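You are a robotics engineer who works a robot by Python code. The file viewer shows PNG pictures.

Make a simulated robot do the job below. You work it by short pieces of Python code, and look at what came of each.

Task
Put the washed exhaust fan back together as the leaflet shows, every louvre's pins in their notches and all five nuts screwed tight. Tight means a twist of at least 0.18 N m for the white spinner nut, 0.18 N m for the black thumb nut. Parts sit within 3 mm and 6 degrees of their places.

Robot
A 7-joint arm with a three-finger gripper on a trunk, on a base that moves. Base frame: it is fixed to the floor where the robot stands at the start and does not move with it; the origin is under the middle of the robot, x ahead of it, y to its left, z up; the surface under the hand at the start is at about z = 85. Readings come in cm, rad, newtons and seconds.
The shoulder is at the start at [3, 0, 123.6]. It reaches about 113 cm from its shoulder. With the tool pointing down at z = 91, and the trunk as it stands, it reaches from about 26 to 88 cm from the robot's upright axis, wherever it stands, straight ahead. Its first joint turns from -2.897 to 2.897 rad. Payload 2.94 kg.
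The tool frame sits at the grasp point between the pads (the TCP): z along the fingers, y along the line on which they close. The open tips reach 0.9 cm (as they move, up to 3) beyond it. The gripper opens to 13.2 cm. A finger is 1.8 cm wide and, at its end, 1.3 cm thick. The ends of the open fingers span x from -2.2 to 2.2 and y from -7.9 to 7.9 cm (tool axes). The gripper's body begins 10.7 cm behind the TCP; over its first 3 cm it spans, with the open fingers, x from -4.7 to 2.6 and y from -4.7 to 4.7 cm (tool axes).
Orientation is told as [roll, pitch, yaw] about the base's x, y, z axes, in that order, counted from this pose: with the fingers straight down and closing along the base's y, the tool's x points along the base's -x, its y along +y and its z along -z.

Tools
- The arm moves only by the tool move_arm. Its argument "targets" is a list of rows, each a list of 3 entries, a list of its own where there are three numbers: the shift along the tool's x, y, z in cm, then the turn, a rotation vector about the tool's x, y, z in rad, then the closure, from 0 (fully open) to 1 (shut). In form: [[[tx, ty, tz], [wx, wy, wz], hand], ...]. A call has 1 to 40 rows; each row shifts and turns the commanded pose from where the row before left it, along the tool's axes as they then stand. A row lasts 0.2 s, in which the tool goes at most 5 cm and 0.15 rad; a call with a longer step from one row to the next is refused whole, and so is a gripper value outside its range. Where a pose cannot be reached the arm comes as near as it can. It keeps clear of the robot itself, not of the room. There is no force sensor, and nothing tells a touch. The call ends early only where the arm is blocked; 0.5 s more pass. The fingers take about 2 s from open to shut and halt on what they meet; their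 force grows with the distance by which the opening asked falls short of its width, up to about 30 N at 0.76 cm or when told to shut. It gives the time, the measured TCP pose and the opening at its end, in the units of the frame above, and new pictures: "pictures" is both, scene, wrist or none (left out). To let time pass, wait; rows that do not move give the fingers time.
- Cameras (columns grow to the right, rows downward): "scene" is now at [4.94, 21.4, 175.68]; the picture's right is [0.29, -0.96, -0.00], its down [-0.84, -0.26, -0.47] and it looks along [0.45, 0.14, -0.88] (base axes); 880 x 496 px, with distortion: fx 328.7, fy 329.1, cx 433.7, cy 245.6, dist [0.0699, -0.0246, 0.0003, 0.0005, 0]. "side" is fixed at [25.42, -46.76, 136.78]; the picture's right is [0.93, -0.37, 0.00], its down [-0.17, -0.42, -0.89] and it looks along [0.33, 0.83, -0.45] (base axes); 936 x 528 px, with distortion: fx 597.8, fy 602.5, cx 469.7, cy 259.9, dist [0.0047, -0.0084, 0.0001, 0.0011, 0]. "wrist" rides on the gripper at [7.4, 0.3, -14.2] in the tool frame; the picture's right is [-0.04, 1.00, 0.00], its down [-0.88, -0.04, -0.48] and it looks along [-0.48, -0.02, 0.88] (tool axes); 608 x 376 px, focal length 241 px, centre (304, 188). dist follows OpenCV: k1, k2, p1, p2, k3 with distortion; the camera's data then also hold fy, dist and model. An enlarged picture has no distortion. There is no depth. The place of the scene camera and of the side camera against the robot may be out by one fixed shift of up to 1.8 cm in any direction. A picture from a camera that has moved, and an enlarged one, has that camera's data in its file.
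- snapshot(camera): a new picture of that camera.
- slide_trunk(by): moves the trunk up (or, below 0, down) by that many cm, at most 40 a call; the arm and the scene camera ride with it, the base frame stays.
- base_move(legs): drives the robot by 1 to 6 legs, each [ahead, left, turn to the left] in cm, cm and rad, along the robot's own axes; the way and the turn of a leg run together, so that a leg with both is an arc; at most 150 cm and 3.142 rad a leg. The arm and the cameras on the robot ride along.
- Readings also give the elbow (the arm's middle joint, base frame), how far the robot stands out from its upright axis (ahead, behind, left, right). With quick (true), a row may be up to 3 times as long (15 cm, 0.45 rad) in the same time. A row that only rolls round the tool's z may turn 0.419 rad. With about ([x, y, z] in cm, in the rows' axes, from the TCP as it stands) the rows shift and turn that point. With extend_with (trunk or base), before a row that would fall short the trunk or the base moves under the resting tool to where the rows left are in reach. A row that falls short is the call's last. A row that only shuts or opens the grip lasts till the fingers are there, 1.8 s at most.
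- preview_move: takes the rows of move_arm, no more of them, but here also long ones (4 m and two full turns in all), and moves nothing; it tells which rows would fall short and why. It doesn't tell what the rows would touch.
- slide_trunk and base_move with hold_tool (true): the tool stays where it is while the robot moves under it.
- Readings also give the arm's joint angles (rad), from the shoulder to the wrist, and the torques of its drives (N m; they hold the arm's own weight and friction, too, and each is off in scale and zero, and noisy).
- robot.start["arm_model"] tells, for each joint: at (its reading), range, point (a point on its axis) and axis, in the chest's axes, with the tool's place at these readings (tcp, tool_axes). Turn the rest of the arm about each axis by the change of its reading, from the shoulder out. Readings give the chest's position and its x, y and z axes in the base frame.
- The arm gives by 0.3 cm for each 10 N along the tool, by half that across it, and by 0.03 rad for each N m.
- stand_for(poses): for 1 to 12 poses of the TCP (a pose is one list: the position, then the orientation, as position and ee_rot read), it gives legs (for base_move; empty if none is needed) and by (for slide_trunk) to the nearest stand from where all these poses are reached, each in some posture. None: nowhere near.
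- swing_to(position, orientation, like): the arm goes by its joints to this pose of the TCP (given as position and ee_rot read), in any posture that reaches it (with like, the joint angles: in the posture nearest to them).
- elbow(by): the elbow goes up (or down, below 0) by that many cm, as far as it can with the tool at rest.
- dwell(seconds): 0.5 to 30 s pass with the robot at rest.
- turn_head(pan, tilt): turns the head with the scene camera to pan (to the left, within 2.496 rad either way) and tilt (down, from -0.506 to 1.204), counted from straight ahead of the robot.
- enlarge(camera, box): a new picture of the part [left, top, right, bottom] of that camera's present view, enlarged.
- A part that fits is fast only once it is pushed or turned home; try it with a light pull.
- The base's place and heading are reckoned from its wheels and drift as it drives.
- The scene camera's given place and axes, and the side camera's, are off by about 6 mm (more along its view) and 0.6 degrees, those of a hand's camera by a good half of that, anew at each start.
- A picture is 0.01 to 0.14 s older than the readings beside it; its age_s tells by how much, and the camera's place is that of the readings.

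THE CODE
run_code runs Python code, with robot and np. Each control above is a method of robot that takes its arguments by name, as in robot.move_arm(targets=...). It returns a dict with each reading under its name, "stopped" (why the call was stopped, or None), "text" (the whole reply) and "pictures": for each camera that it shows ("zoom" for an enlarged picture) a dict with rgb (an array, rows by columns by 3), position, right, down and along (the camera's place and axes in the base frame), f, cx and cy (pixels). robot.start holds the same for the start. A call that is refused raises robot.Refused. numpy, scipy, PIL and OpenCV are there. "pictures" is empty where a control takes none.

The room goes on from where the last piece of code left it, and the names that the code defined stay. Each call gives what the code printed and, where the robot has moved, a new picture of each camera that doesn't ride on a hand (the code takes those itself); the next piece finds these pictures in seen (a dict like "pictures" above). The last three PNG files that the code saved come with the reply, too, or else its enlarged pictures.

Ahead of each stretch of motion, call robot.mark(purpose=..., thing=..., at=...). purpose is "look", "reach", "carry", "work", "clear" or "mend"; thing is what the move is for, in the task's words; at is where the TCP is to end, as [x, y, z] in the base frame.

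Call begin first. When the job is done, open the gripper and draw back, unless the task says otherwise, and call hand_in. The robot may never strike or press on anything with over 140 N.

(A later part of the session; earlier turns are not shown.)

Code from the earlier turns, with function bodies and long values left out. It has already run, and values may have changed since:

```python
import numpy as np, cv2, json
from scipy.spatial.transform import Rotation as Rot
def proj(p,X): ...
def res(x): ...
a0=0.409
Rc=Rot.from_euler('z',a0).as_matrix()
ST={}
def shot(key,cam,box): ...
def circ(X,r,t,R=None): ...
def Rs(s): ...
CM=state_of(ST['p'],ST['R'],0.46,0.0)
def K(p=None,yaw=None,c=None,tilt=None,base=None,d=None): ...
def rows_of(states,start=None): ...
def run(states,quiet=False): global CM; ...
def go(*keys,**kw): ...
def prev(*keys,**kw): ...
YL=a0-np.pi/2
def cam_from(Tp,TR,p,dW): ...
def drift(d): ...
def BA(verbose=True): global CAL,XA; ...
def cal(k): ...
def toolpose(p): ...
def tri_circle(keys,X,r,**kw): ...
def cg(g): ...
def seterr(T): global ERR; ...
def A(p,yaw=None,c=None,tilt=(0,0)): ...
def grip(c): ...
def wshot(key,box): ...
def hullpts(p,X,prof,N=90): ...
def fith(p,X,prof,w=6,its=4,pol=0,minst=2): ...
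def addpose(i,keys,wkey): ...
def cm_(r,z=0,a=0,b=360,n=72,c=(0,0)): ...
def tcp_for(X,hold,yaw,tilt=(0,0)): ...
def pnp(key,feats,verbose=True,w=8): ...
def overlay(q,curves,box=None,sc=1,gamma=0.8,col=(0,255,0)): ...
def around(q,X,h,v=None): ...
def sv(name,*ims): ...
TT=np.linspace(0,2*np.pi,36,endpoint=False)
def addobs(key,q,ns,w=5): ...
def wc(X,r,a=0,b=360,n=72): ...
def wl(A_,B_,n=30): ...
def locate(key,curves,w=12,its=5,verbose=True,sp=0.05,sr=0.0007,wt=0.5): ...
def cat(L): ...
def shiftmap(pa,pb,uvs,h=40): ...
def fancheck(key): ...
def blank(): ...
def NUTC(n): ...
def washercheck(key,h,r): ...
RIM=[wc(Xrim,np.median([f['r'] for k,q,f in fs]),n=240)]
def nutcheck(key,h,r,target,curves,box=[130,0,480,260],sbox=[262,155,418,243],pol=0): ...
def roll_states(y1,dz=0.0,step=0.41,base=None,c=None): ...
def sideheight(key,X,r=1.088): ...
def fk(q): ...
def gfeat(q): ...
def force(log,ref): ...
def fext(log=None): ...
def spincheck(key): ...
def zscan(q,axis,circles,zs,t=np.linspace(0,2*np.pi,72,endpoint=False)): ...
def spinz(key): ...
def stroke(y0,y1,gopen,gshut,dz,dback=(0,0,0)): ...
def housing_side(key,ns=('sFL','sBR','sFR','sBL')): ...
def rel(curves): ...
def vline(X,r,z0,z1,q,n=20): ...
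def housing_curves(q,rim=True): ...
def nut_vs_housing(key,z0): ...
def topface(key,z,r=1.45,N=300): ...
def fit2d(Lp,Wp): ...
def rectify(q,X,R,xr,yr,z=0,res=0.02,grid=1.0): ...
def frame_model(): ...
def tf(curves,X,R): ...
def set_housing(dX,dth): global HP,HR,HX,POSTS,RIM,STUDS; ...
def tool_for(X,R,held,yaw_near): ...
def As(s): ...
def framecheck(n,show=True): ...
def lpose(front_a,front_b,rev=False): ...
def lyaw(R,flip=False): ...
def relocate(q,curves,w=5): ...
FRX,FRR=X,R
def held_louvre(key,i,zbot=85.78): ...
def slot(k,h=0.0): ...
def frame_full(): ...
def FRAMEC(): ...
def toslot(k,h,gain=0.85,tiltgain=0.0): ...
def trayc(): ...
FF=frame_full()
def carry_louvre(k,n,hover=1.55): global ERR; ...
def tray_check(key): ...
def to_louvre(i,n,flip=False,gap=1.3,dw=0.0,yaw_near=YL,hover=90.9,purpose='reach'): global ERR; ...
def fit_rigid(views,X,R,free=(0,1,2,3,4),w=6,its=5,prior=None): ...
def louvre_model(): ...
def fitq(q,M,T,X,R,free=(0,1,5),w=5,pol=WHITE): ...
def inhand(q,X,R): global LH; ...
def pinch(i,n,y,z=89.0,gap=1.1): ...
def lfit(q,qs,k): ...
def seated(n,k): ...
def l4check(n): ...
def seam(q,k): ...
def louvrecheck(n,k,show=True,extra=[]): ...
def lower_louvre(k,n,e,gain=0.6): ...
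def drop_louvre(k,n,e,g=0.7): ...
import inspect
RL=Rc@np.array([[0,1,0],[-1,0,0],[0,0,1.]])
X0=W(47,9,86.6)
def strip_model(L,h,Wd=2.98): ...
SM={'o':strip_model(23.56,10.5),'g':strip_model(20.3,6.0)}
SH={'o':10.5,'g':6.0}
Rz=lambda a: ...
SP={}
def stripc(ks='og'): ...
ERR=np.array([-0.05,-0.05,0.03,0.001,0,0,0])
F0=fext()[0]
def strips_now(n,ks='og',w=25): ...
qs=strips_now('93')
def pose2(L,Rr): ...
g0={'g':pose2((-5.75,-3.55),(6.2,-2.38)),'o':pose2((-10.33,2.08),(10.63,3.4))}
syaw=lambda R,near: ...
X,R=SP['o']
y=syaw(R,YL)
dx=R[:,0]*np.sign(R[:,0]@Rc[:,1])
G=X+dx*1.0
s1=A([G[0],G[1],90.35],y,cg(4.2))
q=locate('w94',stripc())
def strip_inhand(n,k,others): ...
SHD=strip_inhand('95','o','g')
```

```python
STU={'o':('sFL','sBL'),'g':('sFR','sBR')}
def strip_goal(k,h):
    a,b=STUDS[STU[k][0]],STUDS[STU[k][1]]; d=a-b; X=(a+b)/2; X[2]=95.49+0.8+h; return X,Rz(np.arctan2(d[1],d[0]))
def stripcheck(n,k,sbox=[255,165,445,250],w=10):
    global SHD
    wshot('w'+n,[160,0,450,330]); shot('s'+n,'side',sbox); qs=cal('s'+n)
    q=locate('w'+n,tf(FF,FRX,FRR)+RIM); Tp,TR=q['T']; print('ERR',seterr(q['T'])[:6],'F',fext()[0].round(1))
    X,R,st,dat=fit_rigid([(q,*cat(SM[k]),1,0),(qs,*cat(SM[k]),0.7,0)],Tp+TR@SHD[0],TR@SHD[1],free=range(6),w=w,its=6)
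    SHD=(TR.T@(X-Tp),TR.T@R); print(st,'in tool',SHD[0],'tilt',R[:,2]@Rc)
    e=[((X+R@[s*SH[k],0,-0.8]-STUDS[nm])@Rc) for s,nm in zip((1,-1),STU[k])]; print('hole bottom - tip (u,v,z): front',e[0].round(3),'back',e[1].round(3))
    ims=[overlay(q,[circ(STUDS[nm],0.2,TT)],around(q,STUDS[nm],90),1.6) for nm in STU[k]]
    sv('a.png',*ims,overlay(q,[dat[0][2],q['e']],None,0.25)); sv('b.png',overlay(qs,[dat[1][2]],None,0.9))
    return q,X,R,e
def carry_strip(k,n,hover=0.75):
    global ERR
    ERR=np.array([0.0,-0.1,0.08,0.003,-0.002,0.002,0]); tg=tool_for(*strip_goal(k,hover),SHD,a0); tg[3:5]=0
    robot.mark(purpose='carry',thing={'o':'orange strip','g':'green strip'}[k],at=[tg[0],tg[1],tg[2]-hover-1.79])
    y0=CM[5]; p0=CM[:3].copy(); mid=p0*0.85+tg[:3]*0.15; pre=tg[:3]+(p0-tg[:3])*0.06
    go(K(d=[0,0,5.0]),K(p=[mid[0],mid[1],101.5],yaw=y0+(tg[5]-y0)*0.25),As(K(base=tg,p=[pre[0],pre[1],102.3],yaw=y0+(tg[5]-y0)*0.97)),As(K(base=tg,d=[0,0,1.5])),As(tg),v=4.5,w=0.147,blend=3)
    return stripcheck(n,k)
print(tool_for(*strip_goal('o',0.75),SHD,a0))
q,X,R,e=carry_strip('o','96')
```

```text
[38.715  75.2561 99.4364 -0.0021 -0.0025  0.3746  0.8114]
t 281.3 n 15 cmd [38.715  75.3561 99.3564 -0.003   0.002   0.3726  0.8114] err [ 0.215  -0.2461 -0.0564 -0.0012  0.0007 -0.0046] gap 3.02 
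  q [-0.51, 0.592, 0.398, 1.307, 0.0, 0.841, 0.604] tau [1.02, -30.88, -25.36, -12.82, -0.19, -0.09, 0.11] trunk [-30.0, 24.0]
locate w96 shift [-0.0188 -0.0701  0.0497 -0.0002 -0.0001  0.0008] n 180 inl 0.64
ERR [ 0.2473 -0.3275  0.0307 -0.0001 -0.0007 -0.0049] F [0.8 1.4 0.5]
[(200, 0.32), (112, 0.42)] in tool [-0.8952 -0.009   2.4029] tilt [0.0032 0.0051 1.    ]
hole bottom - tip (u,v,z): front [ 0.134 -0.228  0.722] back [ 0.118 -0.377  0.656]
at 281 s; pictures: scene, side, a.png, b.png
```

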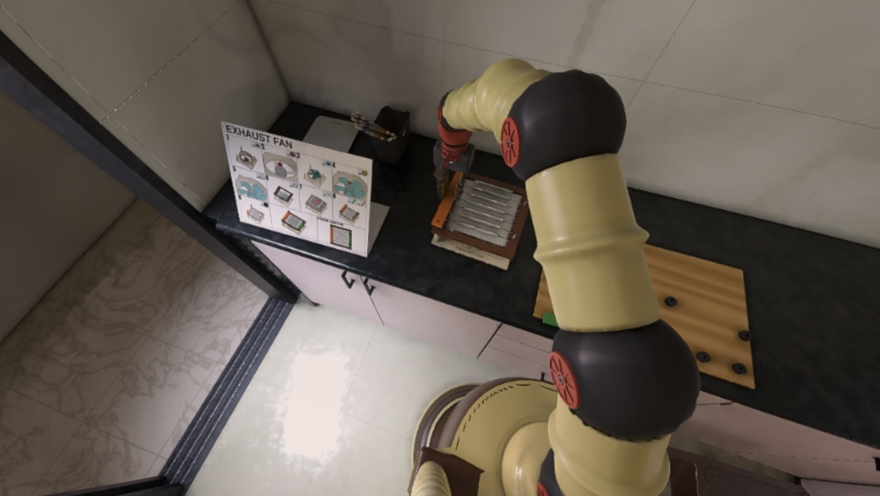

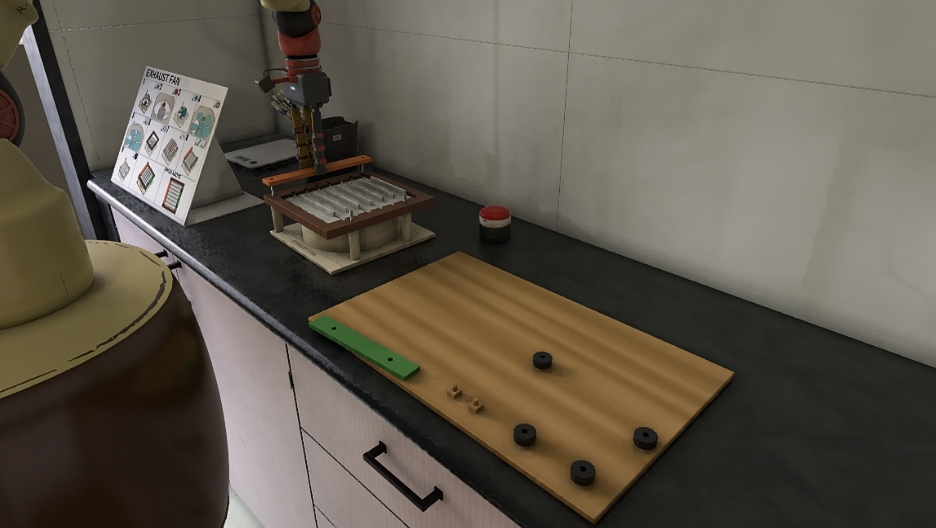

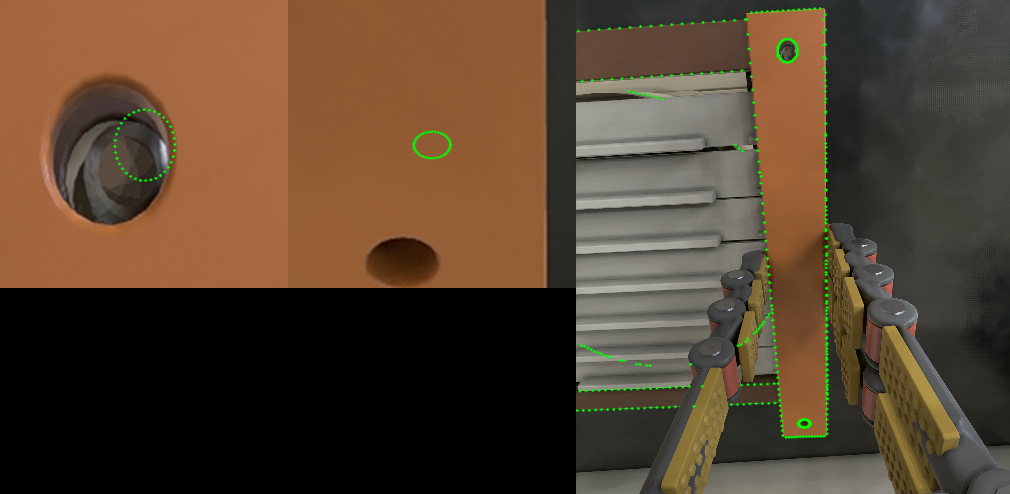

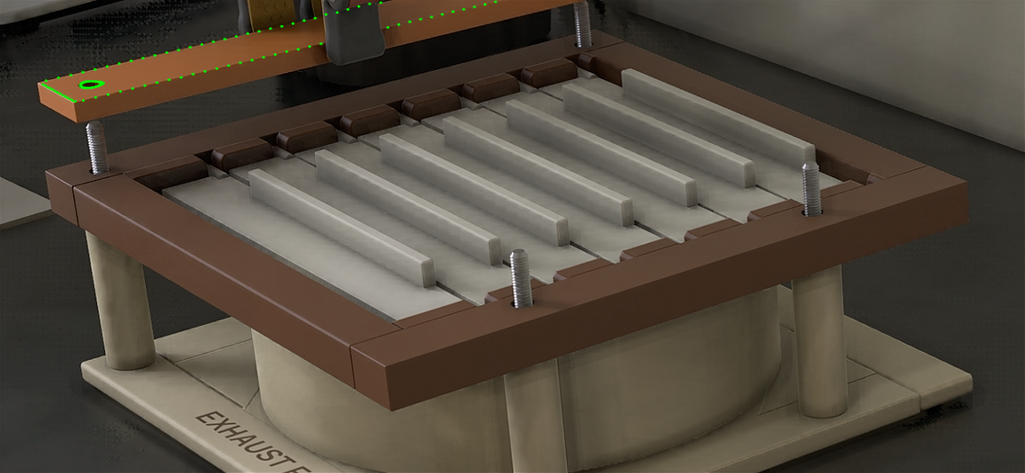

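```python
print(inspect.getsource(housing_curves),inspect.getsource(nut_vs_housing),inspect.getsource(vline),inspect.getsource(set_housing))
shot('s96b','side',[255,148,445,250]); qs=cal('s96b')
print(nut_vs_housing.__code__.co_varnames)
for nm in STUDS:
    Xs,_,st,dat=fit_rigid([(qs,*cat([(c[0]-STUDS[nm],c[1]) for c in []]+[wl(s*np.cross([0,0,1],(STUDS[nm]-qs['position'])/np.linalg.norm((STUDS[nm]-qs['position'])[:2]))*0.29+[0,0,-0.25],s*np.cross([0,0,1],(STUDS[nm]-qs['position'])/np.linalg.norm((STUDS[nm]-qs['position'])[:2]))*0.29+[0,0,-1.5],30) for s in (1,-1)]),1,0)],STUDS[nm],np.eye(3),free=(0,),w=4)
    print(nm,Xs-STUDS[nm],st)
sv('a.png',*[overlay(qs,[circ(STUDS[nm],0.2,TT),circ(X+R@[s*10.5,0,0],0.385,TT)],around(qs,STUDS[nm]+[0,0,0.3],45,65),4) for s,nm in zip((1,-1),STU['o'])])
```

```text
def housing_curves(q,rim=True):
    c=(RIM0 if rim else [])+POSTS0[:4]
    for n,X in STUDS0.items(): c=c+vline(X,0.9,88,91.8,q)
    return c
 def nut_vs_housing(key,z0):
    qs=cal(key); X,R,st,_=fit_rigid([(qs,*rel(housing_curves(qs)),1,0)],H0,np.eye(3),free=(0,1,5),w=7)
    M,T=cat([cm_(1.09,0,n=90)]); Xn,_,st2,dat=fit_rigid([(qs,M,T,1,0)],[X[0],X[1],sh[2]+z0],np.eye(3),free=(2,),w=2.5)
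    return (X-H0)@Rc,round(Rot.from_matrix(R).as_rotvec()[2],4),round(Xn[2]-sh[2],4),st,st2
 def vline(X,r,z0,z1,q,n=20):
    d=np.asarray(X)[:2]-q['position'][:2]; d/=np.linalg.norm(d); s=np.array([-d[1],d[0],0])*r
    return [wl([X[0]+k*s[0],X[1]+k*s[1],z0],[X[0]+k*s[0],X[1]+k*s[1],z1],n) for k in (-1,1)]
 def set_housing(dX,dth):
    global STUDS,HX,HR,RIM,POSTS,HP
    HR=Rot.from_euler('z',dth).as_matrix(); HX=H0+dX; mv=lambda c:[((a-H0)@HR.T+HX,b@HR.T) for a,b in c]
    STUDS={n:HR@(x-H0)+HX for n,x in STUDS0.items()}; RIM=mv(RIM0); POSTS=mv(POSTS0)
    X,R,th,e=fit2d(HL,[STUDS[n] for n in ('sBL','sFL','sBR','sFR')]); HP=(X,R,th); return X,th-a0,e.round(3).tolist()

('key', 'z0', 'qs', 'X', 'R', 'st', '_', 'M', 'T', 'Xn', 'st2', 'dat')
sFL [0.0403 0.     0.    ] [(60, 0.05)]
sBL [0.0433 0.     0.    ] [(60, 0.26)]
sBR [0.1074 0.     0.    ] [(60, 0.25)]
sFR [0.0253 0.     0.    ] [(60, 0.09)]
at 281 s; pictures: a.png
```

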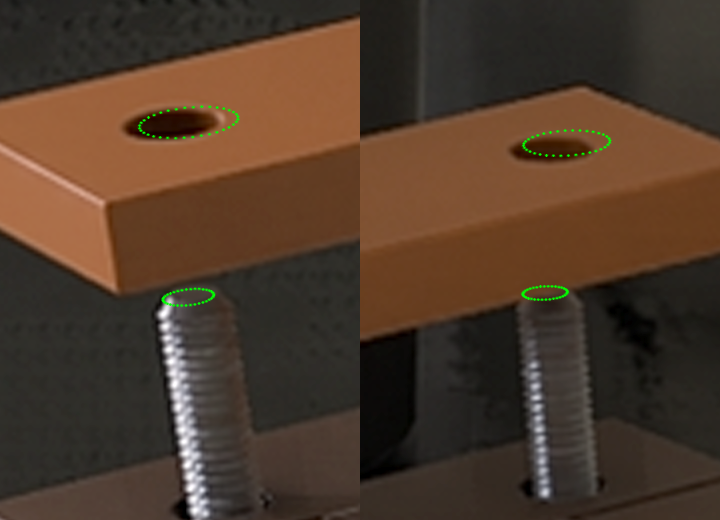

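```python
def strip_adj(ef,eb,k,h,gain=0.75,fr=(0.5,1.0)):
    m=(ef+eb)/2; d=Rc@np.array([-gain*m[0],-gain*m[1],0]); dy=-(eb[1]-ef[1])/(2*SH[k])
    s=K(d=d+[0,0,h-m[2]],yaw=CM[5]+dy); run([CM+(s-CM)*np.array([1,1,f,1,1,1,1]) for f in fr])
def direct(n,k,q,X,R):
    qs=cal('s'+n); out=[]; ims=[]
    for s,nm in zip((1,-1),STU[k]):
        S=STUDS[nm]; v=(S-qs['position'])[:2]; v/=np.linalg.norm(v); lat=np.array([v[1],-v[0],0])
        Hh,_,st,dat=fit_rigid([(qs,*cm_(0.385,0,n=48),1,0)],X+R@[s*SH[k],0,0],np.eye(3),free=(0,2),w=6)
        out.append(((Hh-S)@lat-0.04,lat@Rc)); ims.append(overlay(qs,[circ(S+0.04*lat,0.2,TT),circ(Hh,0.385,TT)],around(qs,S+[0,0,0.2],40,50),3))
    print('side: lateral offsets',[(round(a,3),b[:2].round(2)) for a,b in out])
    S=STUDS[STU[k][0]]
    sv('a.png',overlay(q,[circ(S,0.2,TT),circ(X+R@[SH[k],0,-0.8],0.385,TT)],around(q,S,75),2),*ims)
strip_adj(np.array([0.0,-0.115,0.72]),np.array([-0.01,-0.265,0.66]),'o',0.2)
q,X,R,e=stripcheck('97','o',sbox=[255,148,445,250]); direct('97','o',q,X,R)
```

```text
t 282.1 n 2 cmd [38.6618 75.4884 98.8664 -0.003   0.002   0.3797  0.8114] err [ 0.0682 -0.2884 -0.1164 -0.0026  0.0012 -0.0027] gap 3.02 
  q [-0.513, 0.6, 0.4, 1.304, 0.0, 0.838, 0.597] tau [1.45, -30.96, -25.43, -12.66, -0.03, -0.14, 0.04] trunk [-30.0, 24.0]
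locate w97 shift [ 0.1662 -0.1659  0.0741 -0.0005 -0.0003 -0.0007] n 180 inl 0.82
ERR [ 0.2223 -0.4388  0.0014 -0.0022  0.0002 -0.0044] F [1.2 1.6 0.5]
[(200, 0.44), (177, 0.49)] in tool [-0.8997 -0.0103  2.3812] tilt [0.007  0.0059 1.    ]
hole bottom - tip (u,v,z): front [ 0.066 -0.258  0.263] back [ 0.055 -0.243  0.118]
side: lateral offsets [(np.float64(-0.052), array([ 0.9 , -0.43])), (np.float64(-0.066), array([ 0.83, -0.56]))]
at 282 s; pictures: scene, side, b.png, a.png
```

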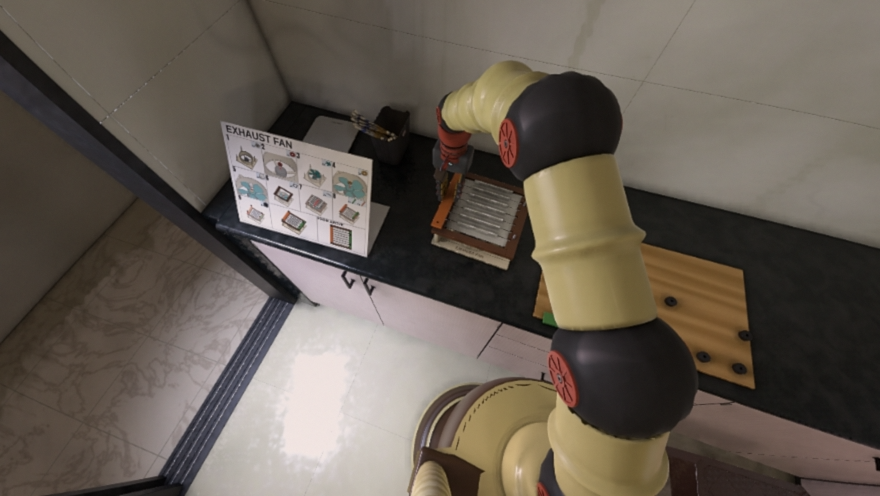

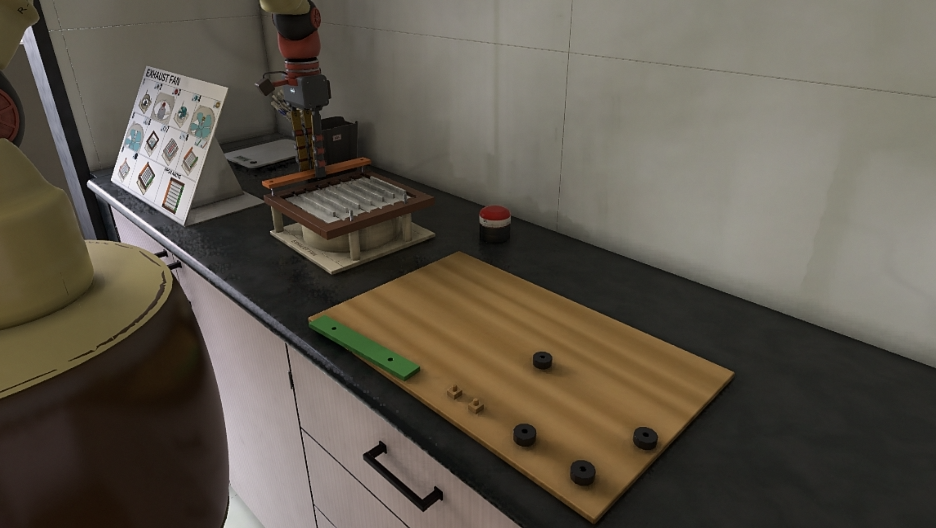

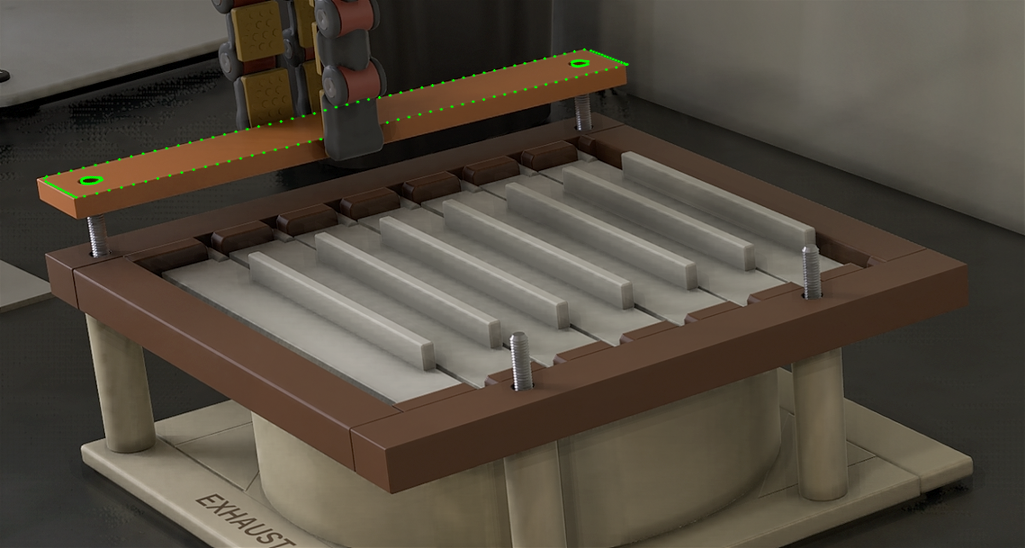

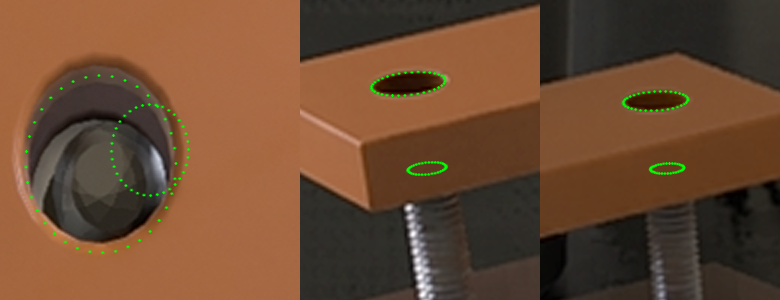

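```python
F0=fext()[0]; d=Rc@np.array([0.03,0.0,0])
run([K(d=d+[0,0,-z]) for z in (0.15,0.35,0.6,0.85)]); print(fext()[0]-F0,ST['p'])
if (fext()[0]-F0)[2]<3:
    run([K(d=[0,0,-z]) for z in (0.4,0.75,1.0,1.1)]); print(fext()[0]-F0,ST['p'])
q,X,R,e=stripcheck('98','o',sbox=[255,148,445,250])
```

```text
t 283.4 n 4 cmd [38.6893 75.5003 98.0164 -0.003   0.002   0.3797  0.8114] err [ 0.2207 -0.2903 -0.1264 -0.0026  0.0012 -0.0027] gap 3.02 
  q [-0.511, 0.63, 0.372, 1.316, 0.002, 0.824, 0.595] tau [1.9, -32.66, -25.55, -13.27, -0.31, -0.54, 0.06] trunk [-30.0, 24.0]
[-1.4636 -0.46   -0.6992] [38.91 75.21 97.89]
t 284.6 n 4 cmd [38.6893 75.5003 96.9164 -0.003   0.002   0.3797  0.8114] err [ 0.0907 -0.2503  0.0536 -0.0022  0.0002 -0.0027] gap 3.02 
  q [-0.513, 0.639, 0.38, 1.316, -0.002, 0.806, 0.599] tau [0.9, -31.39, -25.2, -12.29, -0.11, -0.07, 0.12] trunk [-30.0, 24.0]
[-0.0044  0.1372 -0.3022] [38.78 75.25 96.97]
locate w98 shift [ 0.1064  0.0685  0.0662 -0.     -0.0002 -0.0006] n 209 inl 0.67
ERR [ 0.2032 -0.1188  0.0588 -0.0015 -0.0003 -0.0053] F [1.2 1.8 0.2]
[(199, 0.61), (196, 0.56)] in tool [-0.8886 -0.0129  2.4357] tilt [0.0008 0.0056 1.    ]
hole bottom - tip (u,v,z): front [ 0.201  0.059 -1.748] back [ 0.19   0.038 -1.764]
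at 285 s; pictures: scene, side, a.png, b.png
```

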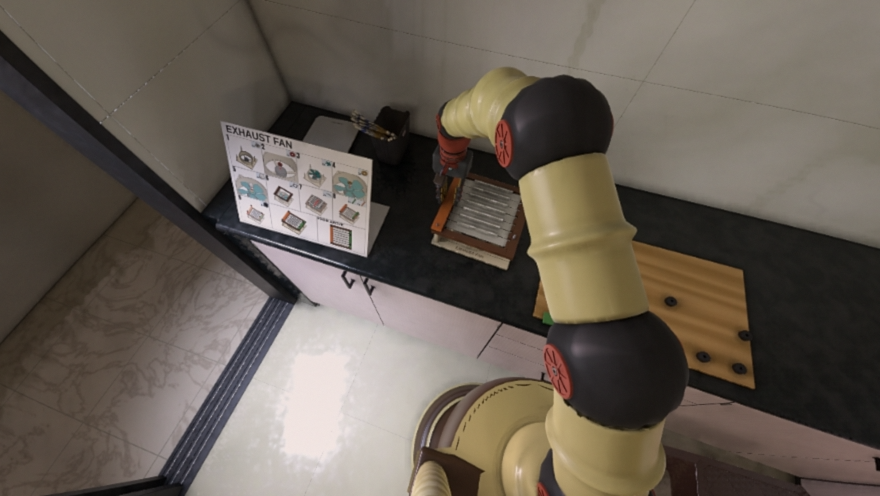

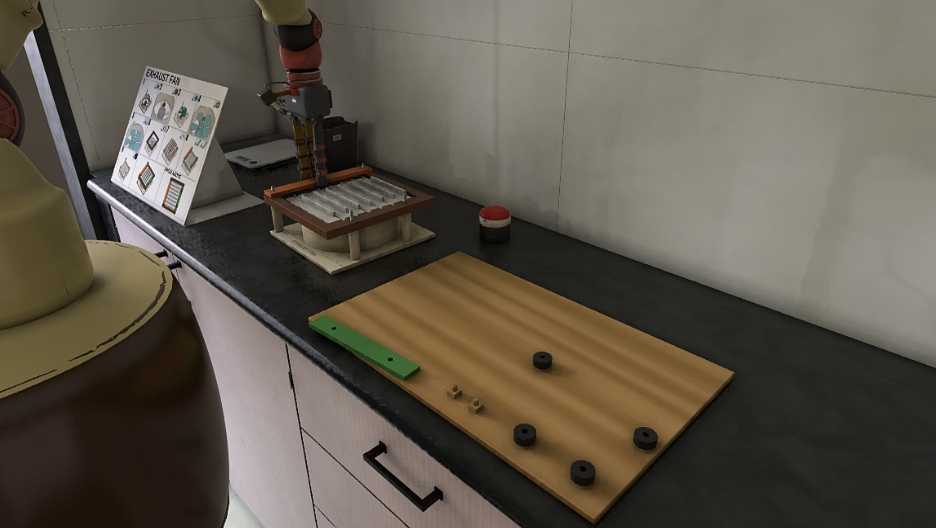

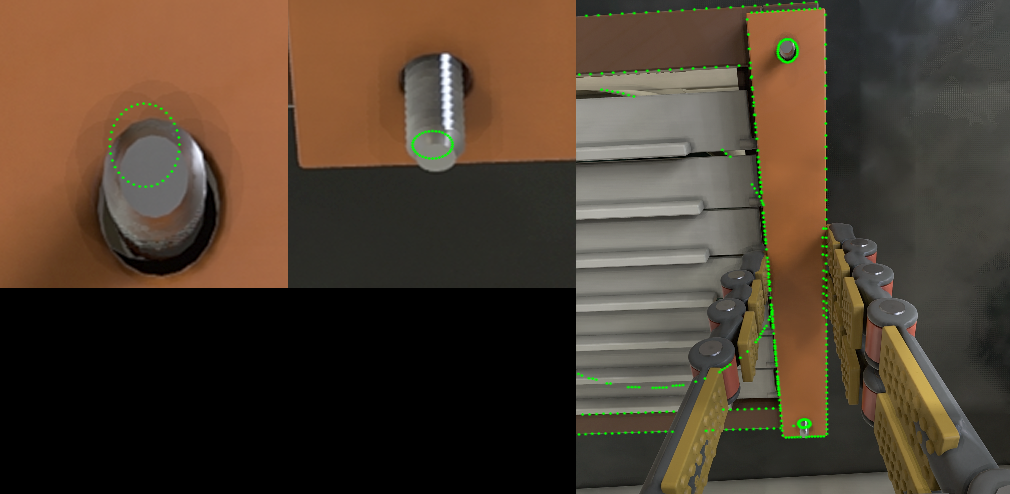

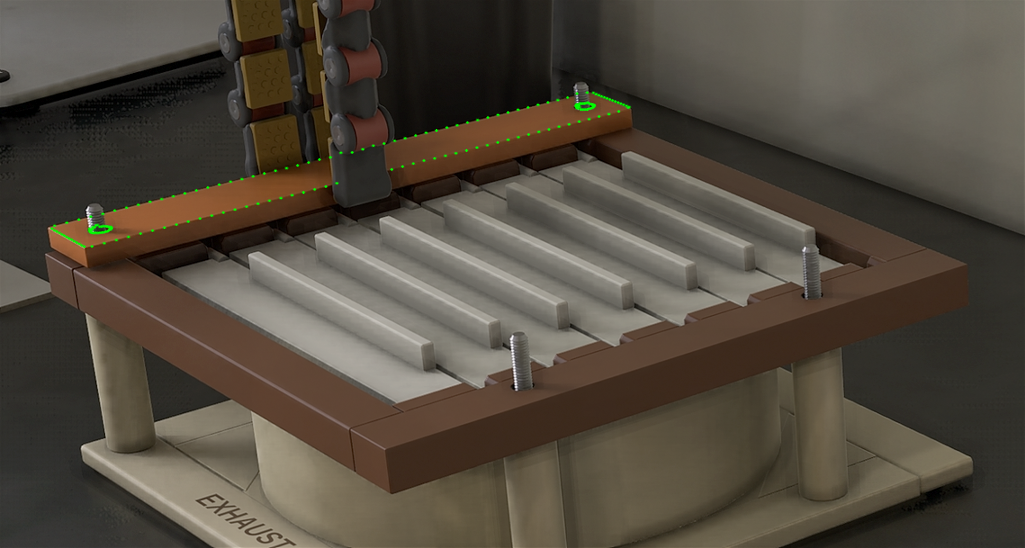

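```python
robot.mark(purpose='clear',thing='orange strip',at=[CM[0],CM[1],101.0])
grip(cg(4.3))
X,R=SP['g']; y=syaw(R,YL); y0=CM[5]
robot.mark(purpose='reach',thing='green strip',at=[X[0],X[1],89.0])
ERR=np.array([-0.08,-0.2,0.0,-0.001,0.002,-0.006,0])
go(K(p=[CM[0],CM[1],101.3]),K(p=(CM[:3]*0.35+X*0.65)*[1,1,0]+[0,0,101.0],yaw=y0+(y-y0)*0.68,c=cg(4.4)),A([X[0],X[1],94.5],y0+(y-y0)*0.97,cg(4.4)),A([X[0],X[1],90.5],y,cg(4.4)),v=4.5,w=0.147)
wshot('w99',[200,0,410,330]); q=locate('w99',stripc('g')); print(seterr(q['T']),'tool in strip',(q['T'][0]-X)@R); F0=fext()[0]
shot('s99','side',[300,285,470,385]); sv('a.png',overlay(cal('s99'),[c[0] for c in stripc('g')],None,0.7),overlay(q,[c[0] for c in stripc('g')],None,0.3))
```

```text
t 285.3 n 1 cmd [38.6893 75.5003 96.9164 -0.003   0.002   0.3797  0.6712] err [ 0.1207 -0.2803  0.0836 -0.0041 -0.0005 -0.0027] gap 4.34 
  q [-0.513, 0.637, 0.38, 1.316, -0.002, 0.806, 0.599] tau [1.1, -31.29, -25.03, -12.26, -0.07, -0.08, 0.04] trunk [-30.0, 24.0]
t 289.3 n 15 cmd [36.9741 25.7623 90.5     0.001  -0.002  -1.0551  0.6636] err [ 0.0459 -0.4123  0.1     0.0002 -0.0042 -0.0029] gap 4.34 
  q [0.293, 0.138, 0.749, 2.028, 0.0, 0.218, 1.225] tau [0.51, -16.84, -17.87, -6.03, -0.16, -0.25, 0.07] trunk [-30.0, 24.0]
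locate w99 shift [-0.1224 -0.0587 -0.0169 -0.0001  0.0001 -0.0008] n 200 inl 0.91
[-0.0687 -0.456   0.1161 -0.0013 -0.0036 -0.0046  0.    ] tool in strip [-0.229   0.115   4.0261]
at 289 s; pictures: scene, side, a.png
```

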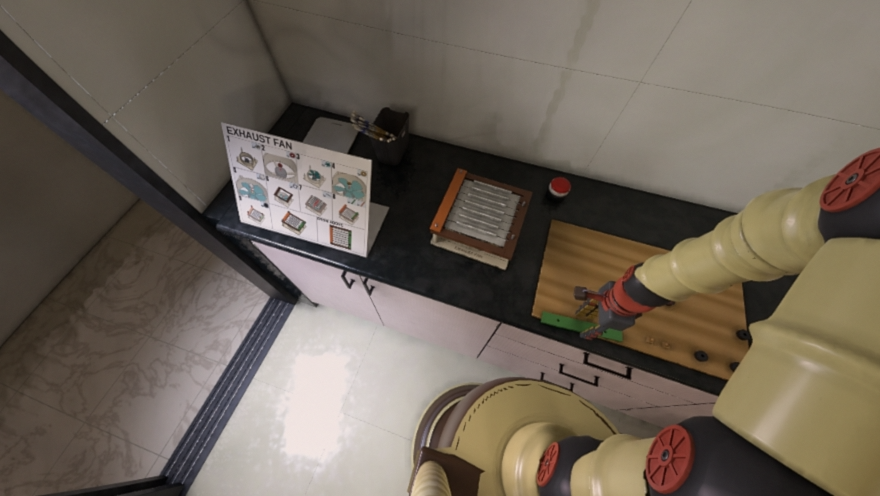

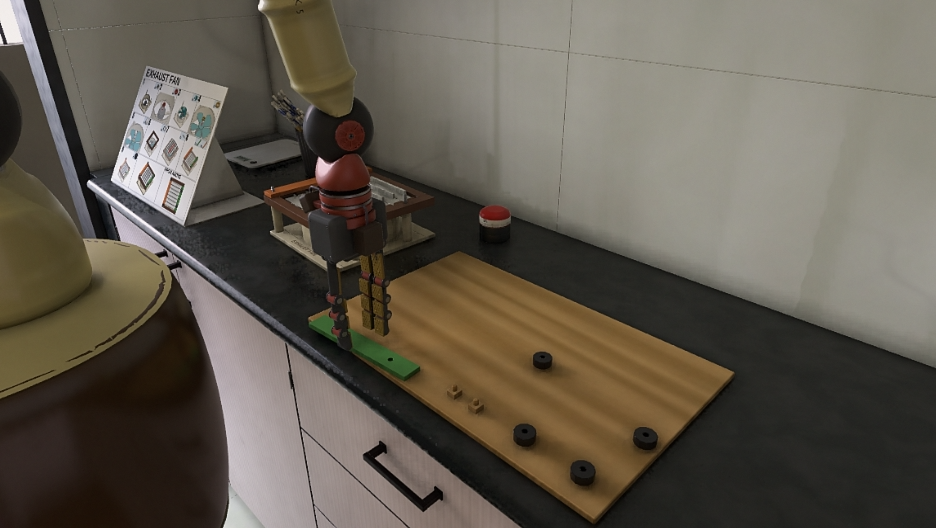

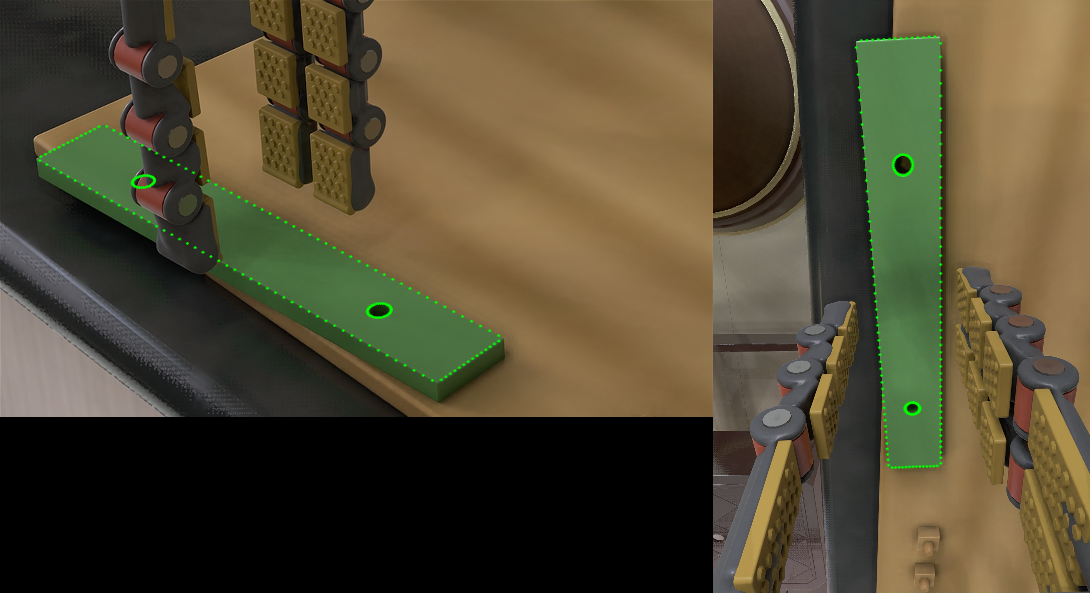

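```python
go(A([X[0],X[1],89.05],y,cg(4.4)),v=1.2); print(fext()[0]-F0); grip(cg(2.45))
assert 2.8<ST['gap']<3.2
SHD=strip_inhand('100','g','g')
# landmarks: orange strip now on the left bar
Xo,Ro=strip_goal('o',-1.79); qs=cal('s100'); shot('s100h','side',[255,148,445,250])
def stripcheck(n,k,sbox=[255,148,445,250],w=10):
    global SHD
    wshot('w'+n,[160,0,450,330]); shot('s'+n,'side',sbox); qs=cal('s'+n)
    q=locate('w'+n,tf(FF,FRX+Rc@[-0.12,0,0],FRR),sp=0.04); Tp,TR=q['T']; print('ERR',seterr(q['T'])[:6],'F',fext()[0].round(1))
    X,R,st,dat=fit_rigid([(q,*cat(SM[k]),1,0),(qs,*cat(SM[k]),0.7,0)],Tp+TR@SHD[0],TR@SHD[1],free=range(6),w=w,its=6)
    SHD=(TR.T@(X-Tp),TR.T@R); print(st,'in tool',SHD[0],'tilt',R[:,2]@Rc)
    e=[((X+R@[s*SH[k],0,-0.8]-STUDS[nm])@Rc) for s,nm in zip((1,-1),STU[k])]; print('hole bottom - tip (u,v,z): front',e[0].round(3),'back',e[1].round(3))
    sv('b.png',overlay(qs,[dat[1][2]],None,0.7),overlay(q,[dat[0][2],q['e']],None,0.25))
    return q,X,R,e
q,X,R,e=carry_strip('g','101'); direct('101','g',q,X,R)
```

```text
t 290.8 n 3 cmd [36.9628 26.0183 88.9339  0.0013  0.0036 -1.0566  0.6636] err [ 0.0972 -0.3883  0.0461 -0.0014 -0.0014 -0.0024] gap 4.34 
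  q [0.284, 0.18, 0.766, 2.0, 0.014, 0.194, 1.22] tau [0.97, -17.94, -17.9, -5.24, -0.08, -0.2, 0.04] trunk [-30.0, 24.0]
[ 1.0282  0.4858 -1.9817]
t 292.3 n 1 cmd [36.9628 26.0183 88.9339  0.0013  0.0036 -1.0566  0.8114] err [-0.1228 -0.2783  0.0561 -0.0019 -0.0005 -0.0024] gap 3.01 
  q [0.284, 0.178, 0.766, 2.002, 0.012, 0.197, 1.223] tau [1.04, -17.5, -17.5, -5.03, -0.19, -0.26, 0.11] trunk [-30.0, 24.0]
locate w100 shift [ 0.0004 -0.0295 -0.0064 -0.     -0.     -0.0008] n 200 inl 0.92
[(200, 0.33), (189, 0.91)] world [44.025   8.7806 86.6222] tilt [0.0256 0.0134 0.9996] in tool [-0.1897 -0.0163  2.3455] [-3.1164  0.     -0.0007]
t 295.4 n 13 cmd [47.1865 55.7938 99.3052 -0.003   0.002   0.3771  0.8114] err [-0.0465 -0.3338  0.1048 -0.0007 -0.0034 -0.0071] gap 3.01 
  q [-0.206, 0.403, 0.478, 1.557, -0.009, 0.698, 0.3] tau [0.85, -26.32, -23.68, -11.33, -0.07, -0.09, 0.09] trunk [-30.0, 24.0]
locate w101 shift [-0.0087  0.1188 -0.0541 -0.0002  0.      0.0005] n 115 inl 0.61
ERR [-0.0445 -0.0999  0.0973 -0.0014 -0.0053 -0.0059] F [ 0.9  1.2 -0.2]
[(200, 0.64), (195, 0.45)] in tool [-0.2    -0.0232  2.4151] tilt [-0.003   0.0062  1.    ]
hole bottom - tip (u,v,z): front [-0.011 -0.019  0.674] back [-0.041 -0.117  0.717]
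side: lateral offsets [(np.float64(-0.009), array([ 0.84, -0.54])), (np.float64(0.022), array([ 0.79, -0.61]))]
at 295 s; pictures: scene, side, b.png, a.png
```

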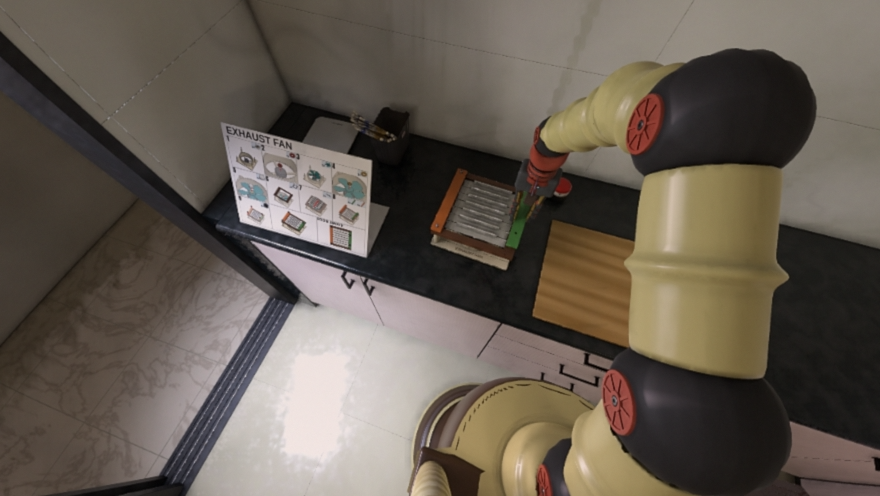

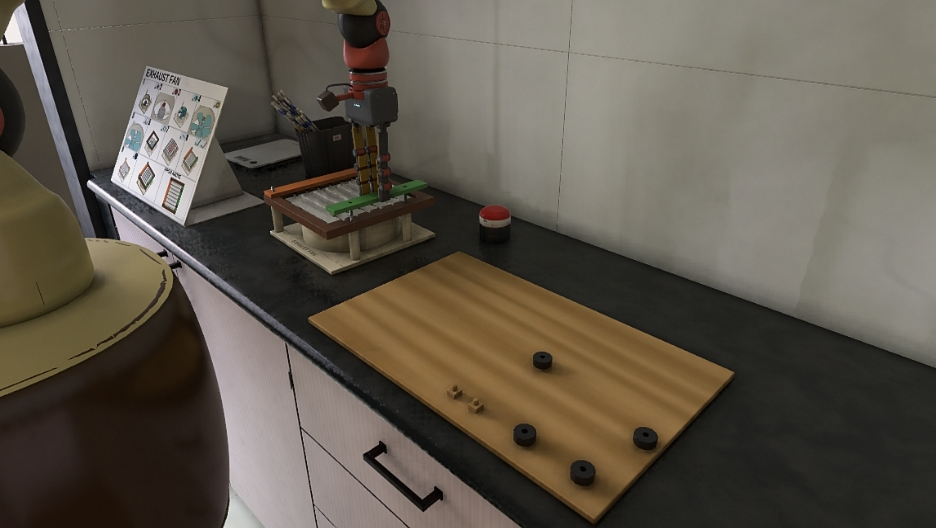

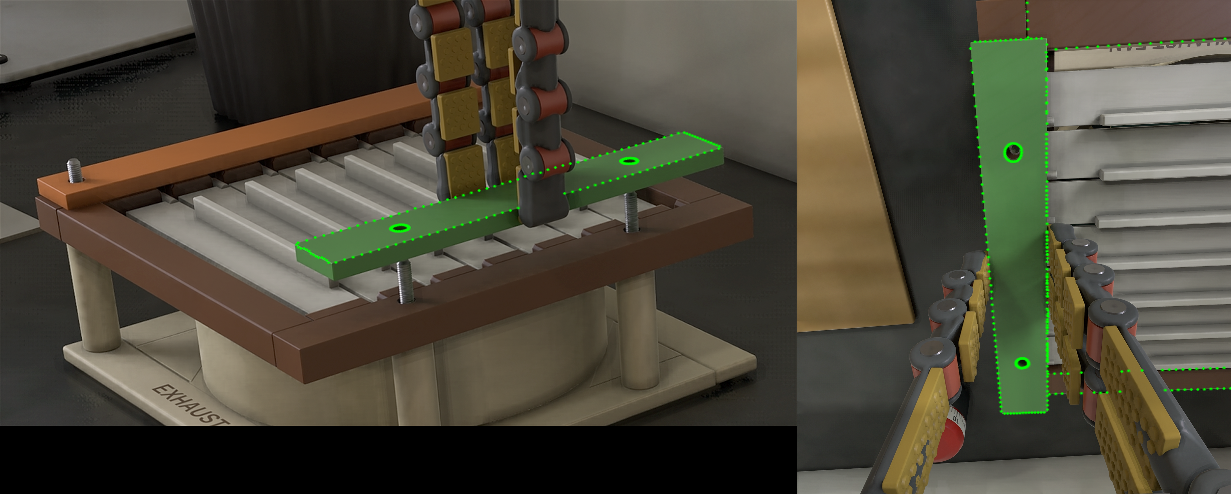

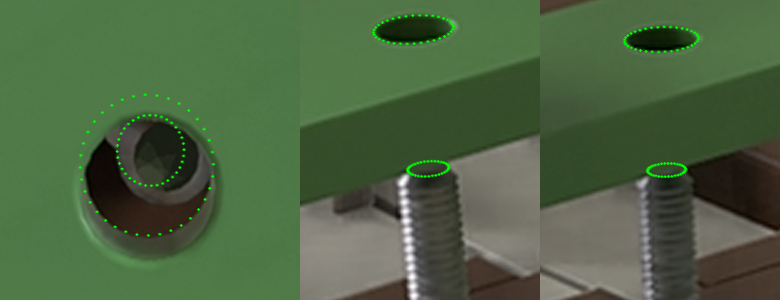

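```python
strip_adj(np.array([-0.055,-0.09,0.67]),np.array([-0.07,-0.15,0.72]),'g',0.2,gain=0.65)
q,X,R,e=stripcheck('102','g'); direct('102','g',q,X,R)
```

```text
t 296.8 n 2 cmd [47.1928 55.8815 98.8102 -0.003   0.002   0.3821  0.8114] err [-0.0128 -0.2315 -0.1202 -0.0026 -0.0042 -0.0031] gap 3.01 
  q [-0.206, 0.412, 0.483, 1.553, -0.01, 0.689, 0.293] tau [1.5, -27.14, -23.15, -10.83, -0.2, -0.19, 0.04] trunk [-30.0, 24.0]
locate w102 shift [-0.1201  0.1217  0.0431  0.0002  0.0001 -0.0004] n 112 inl 0.77
ERR [-0.0728 -0.1407  0.0282 -0.003  -0.005  -0.0039] F [ 0.4  2.  -0.2]
[(200, 0.61), (195, 0.4)] in tool [-0.2322 -0.0239  2.453 ] tilt [-0.0039  0.0071  1.    ]
hole bottom - tip (u,v,z): front [ 0.017 -0.014  0.067] back [-0.01  -0.028  0.12 ]
side: lateral offsets [(np.float64(-0.001), array([ 0.84, -0.54])), (np.float64(-0.017), array([ 0.79, -0.61]))]
at 297 s; pictures: scene, side, b.png, a.png
```

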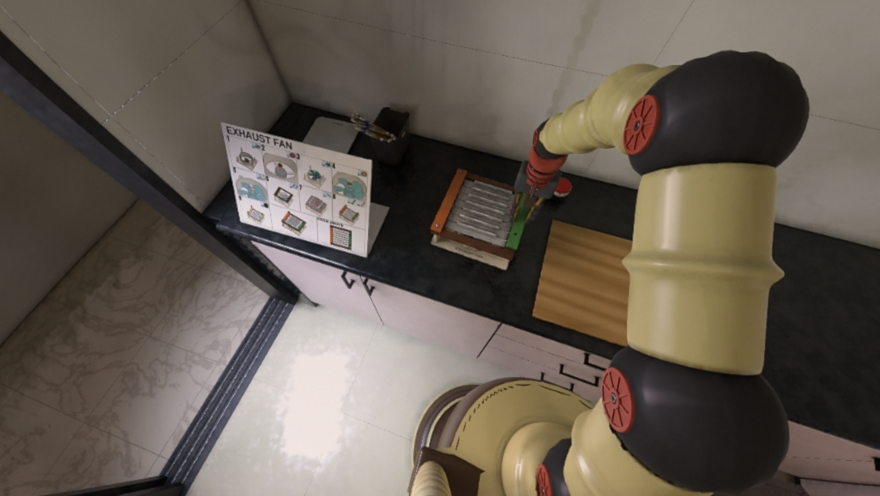

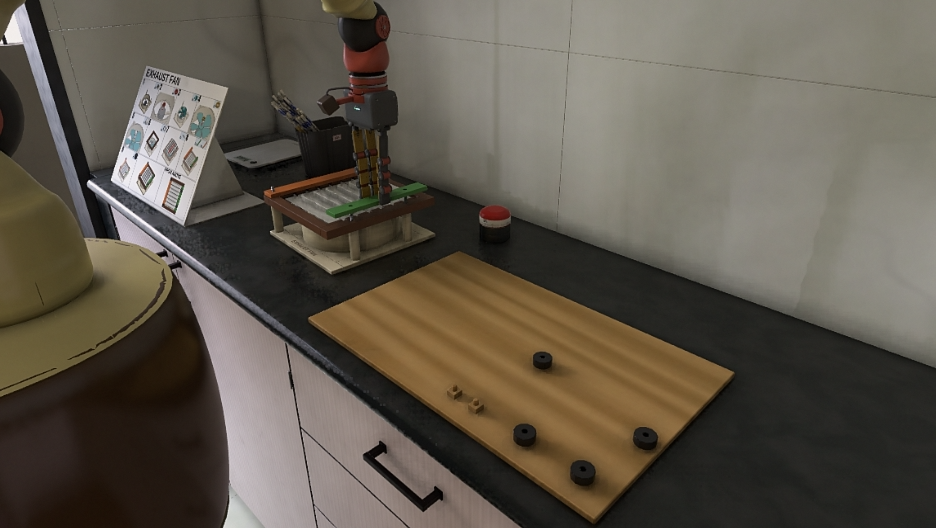

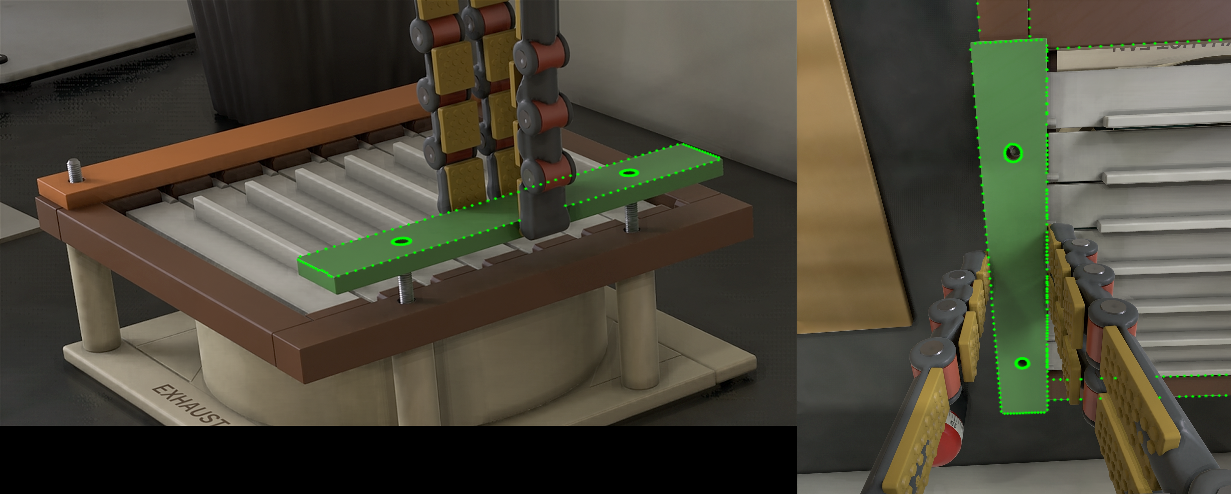

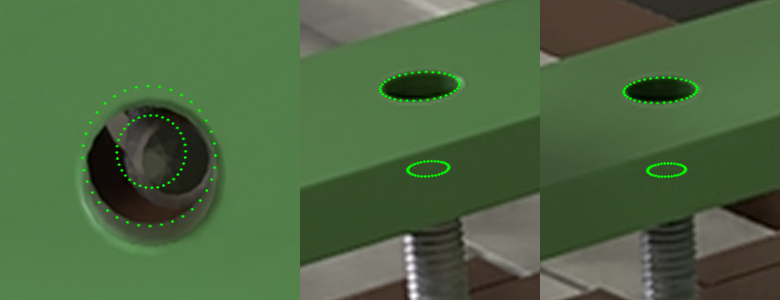

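```python
S=STUDS['sFR']; q101=cal('w101')
u=proj(q,S); box=(u[0]-50,u[1]-45,u[0]+50,u[1]+55)
sv('a.png',overlay(q101,[],box,5,gamma=0.45),overlay(q,[],box,5,gamma=0.45),overlay(q,[circ(S,0.2,TT),circ(S-[0,0,0.1],0.3,TT),circ(X+R@[6,0,-0.8],0.36,TT)],box,5,gamma=0.45))
```

```text
at 297 s; pictures: a.png
```

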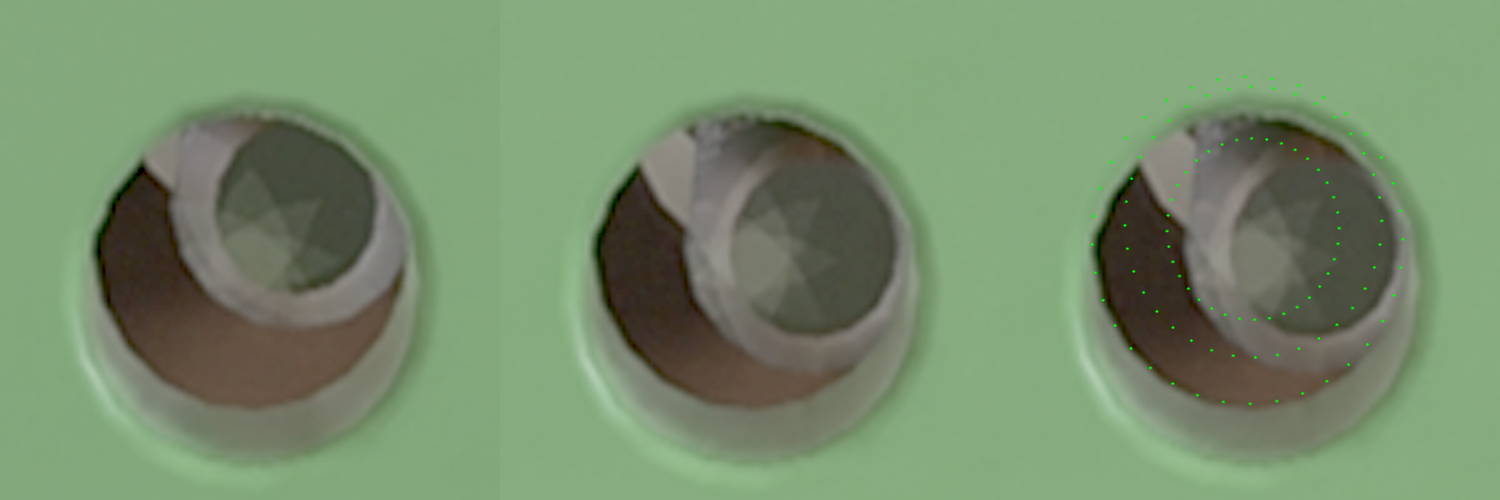

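```python
def tipview(q,X,R,k,S):
    u=proj(q,X+R@[SH[k],0,-0.8]); box=(u[0]-50,u[1]-50,u[0]+50,u[1]+50)
    return overlay(q,[circ(np.r_[(X+R@[SH[k],0,-0.8])[:2],95.49],0.2,TT),circ(X+R@[SH[k],0,-0.8],0.36,TT)],box,4,gamma=0.45)
run([K(d=Rc@[0.03,0.11,0],yaw=CM[5]-0.002)])
q,X,R,e=stripcheck('103','g'); direct('103','g',q,X,R); sv('b.png',tipview(q,X,R,'g',S))
```

```text
t 297.5 n 1 cmd [47.1765 55.9944 98.8102 -0.003   0.002   0.3801  0.8114] err [-0.0265 -0.3044 -0.1202 -0.0026 -0.0042 -0.0011] gap 3.01 
  q [-0.206, 0.412, 0.483, 1.553, -0.01, 0.689, 0.295] tau [1.51, -26.44, -23.72, -11.44, -0.04, -0.03, 0.04] trunk [-30.0, 24.0]
locate w103 shift [-0.1214  0.0754  0.0496  0.0001  0.0002 -0.0005] n 109 inl 0.79
ERR [-0.0877 -0.2605  0.0346 -0.0032 -0.005  -0.0019] F [ 0.9  1.7 -0.5]
[(199, 0.59), (195, 0.31)] in tool [-0.2336 -0.0232  2.4445] tilt [-0.0028  0.0075  1.    ]
hole bottom - tip (u,v,z): front [-0.014 -0.008  0.088] back [-0.041 -0.022  0.128]
side: lateral offsets [(np.float64(-0.04), array([ 0.84, -0.54])), (np.float64(-0.057), array([ 0.79, -0.61]))]
at 297 s; pictures: scene, side, a.png, b.png
```

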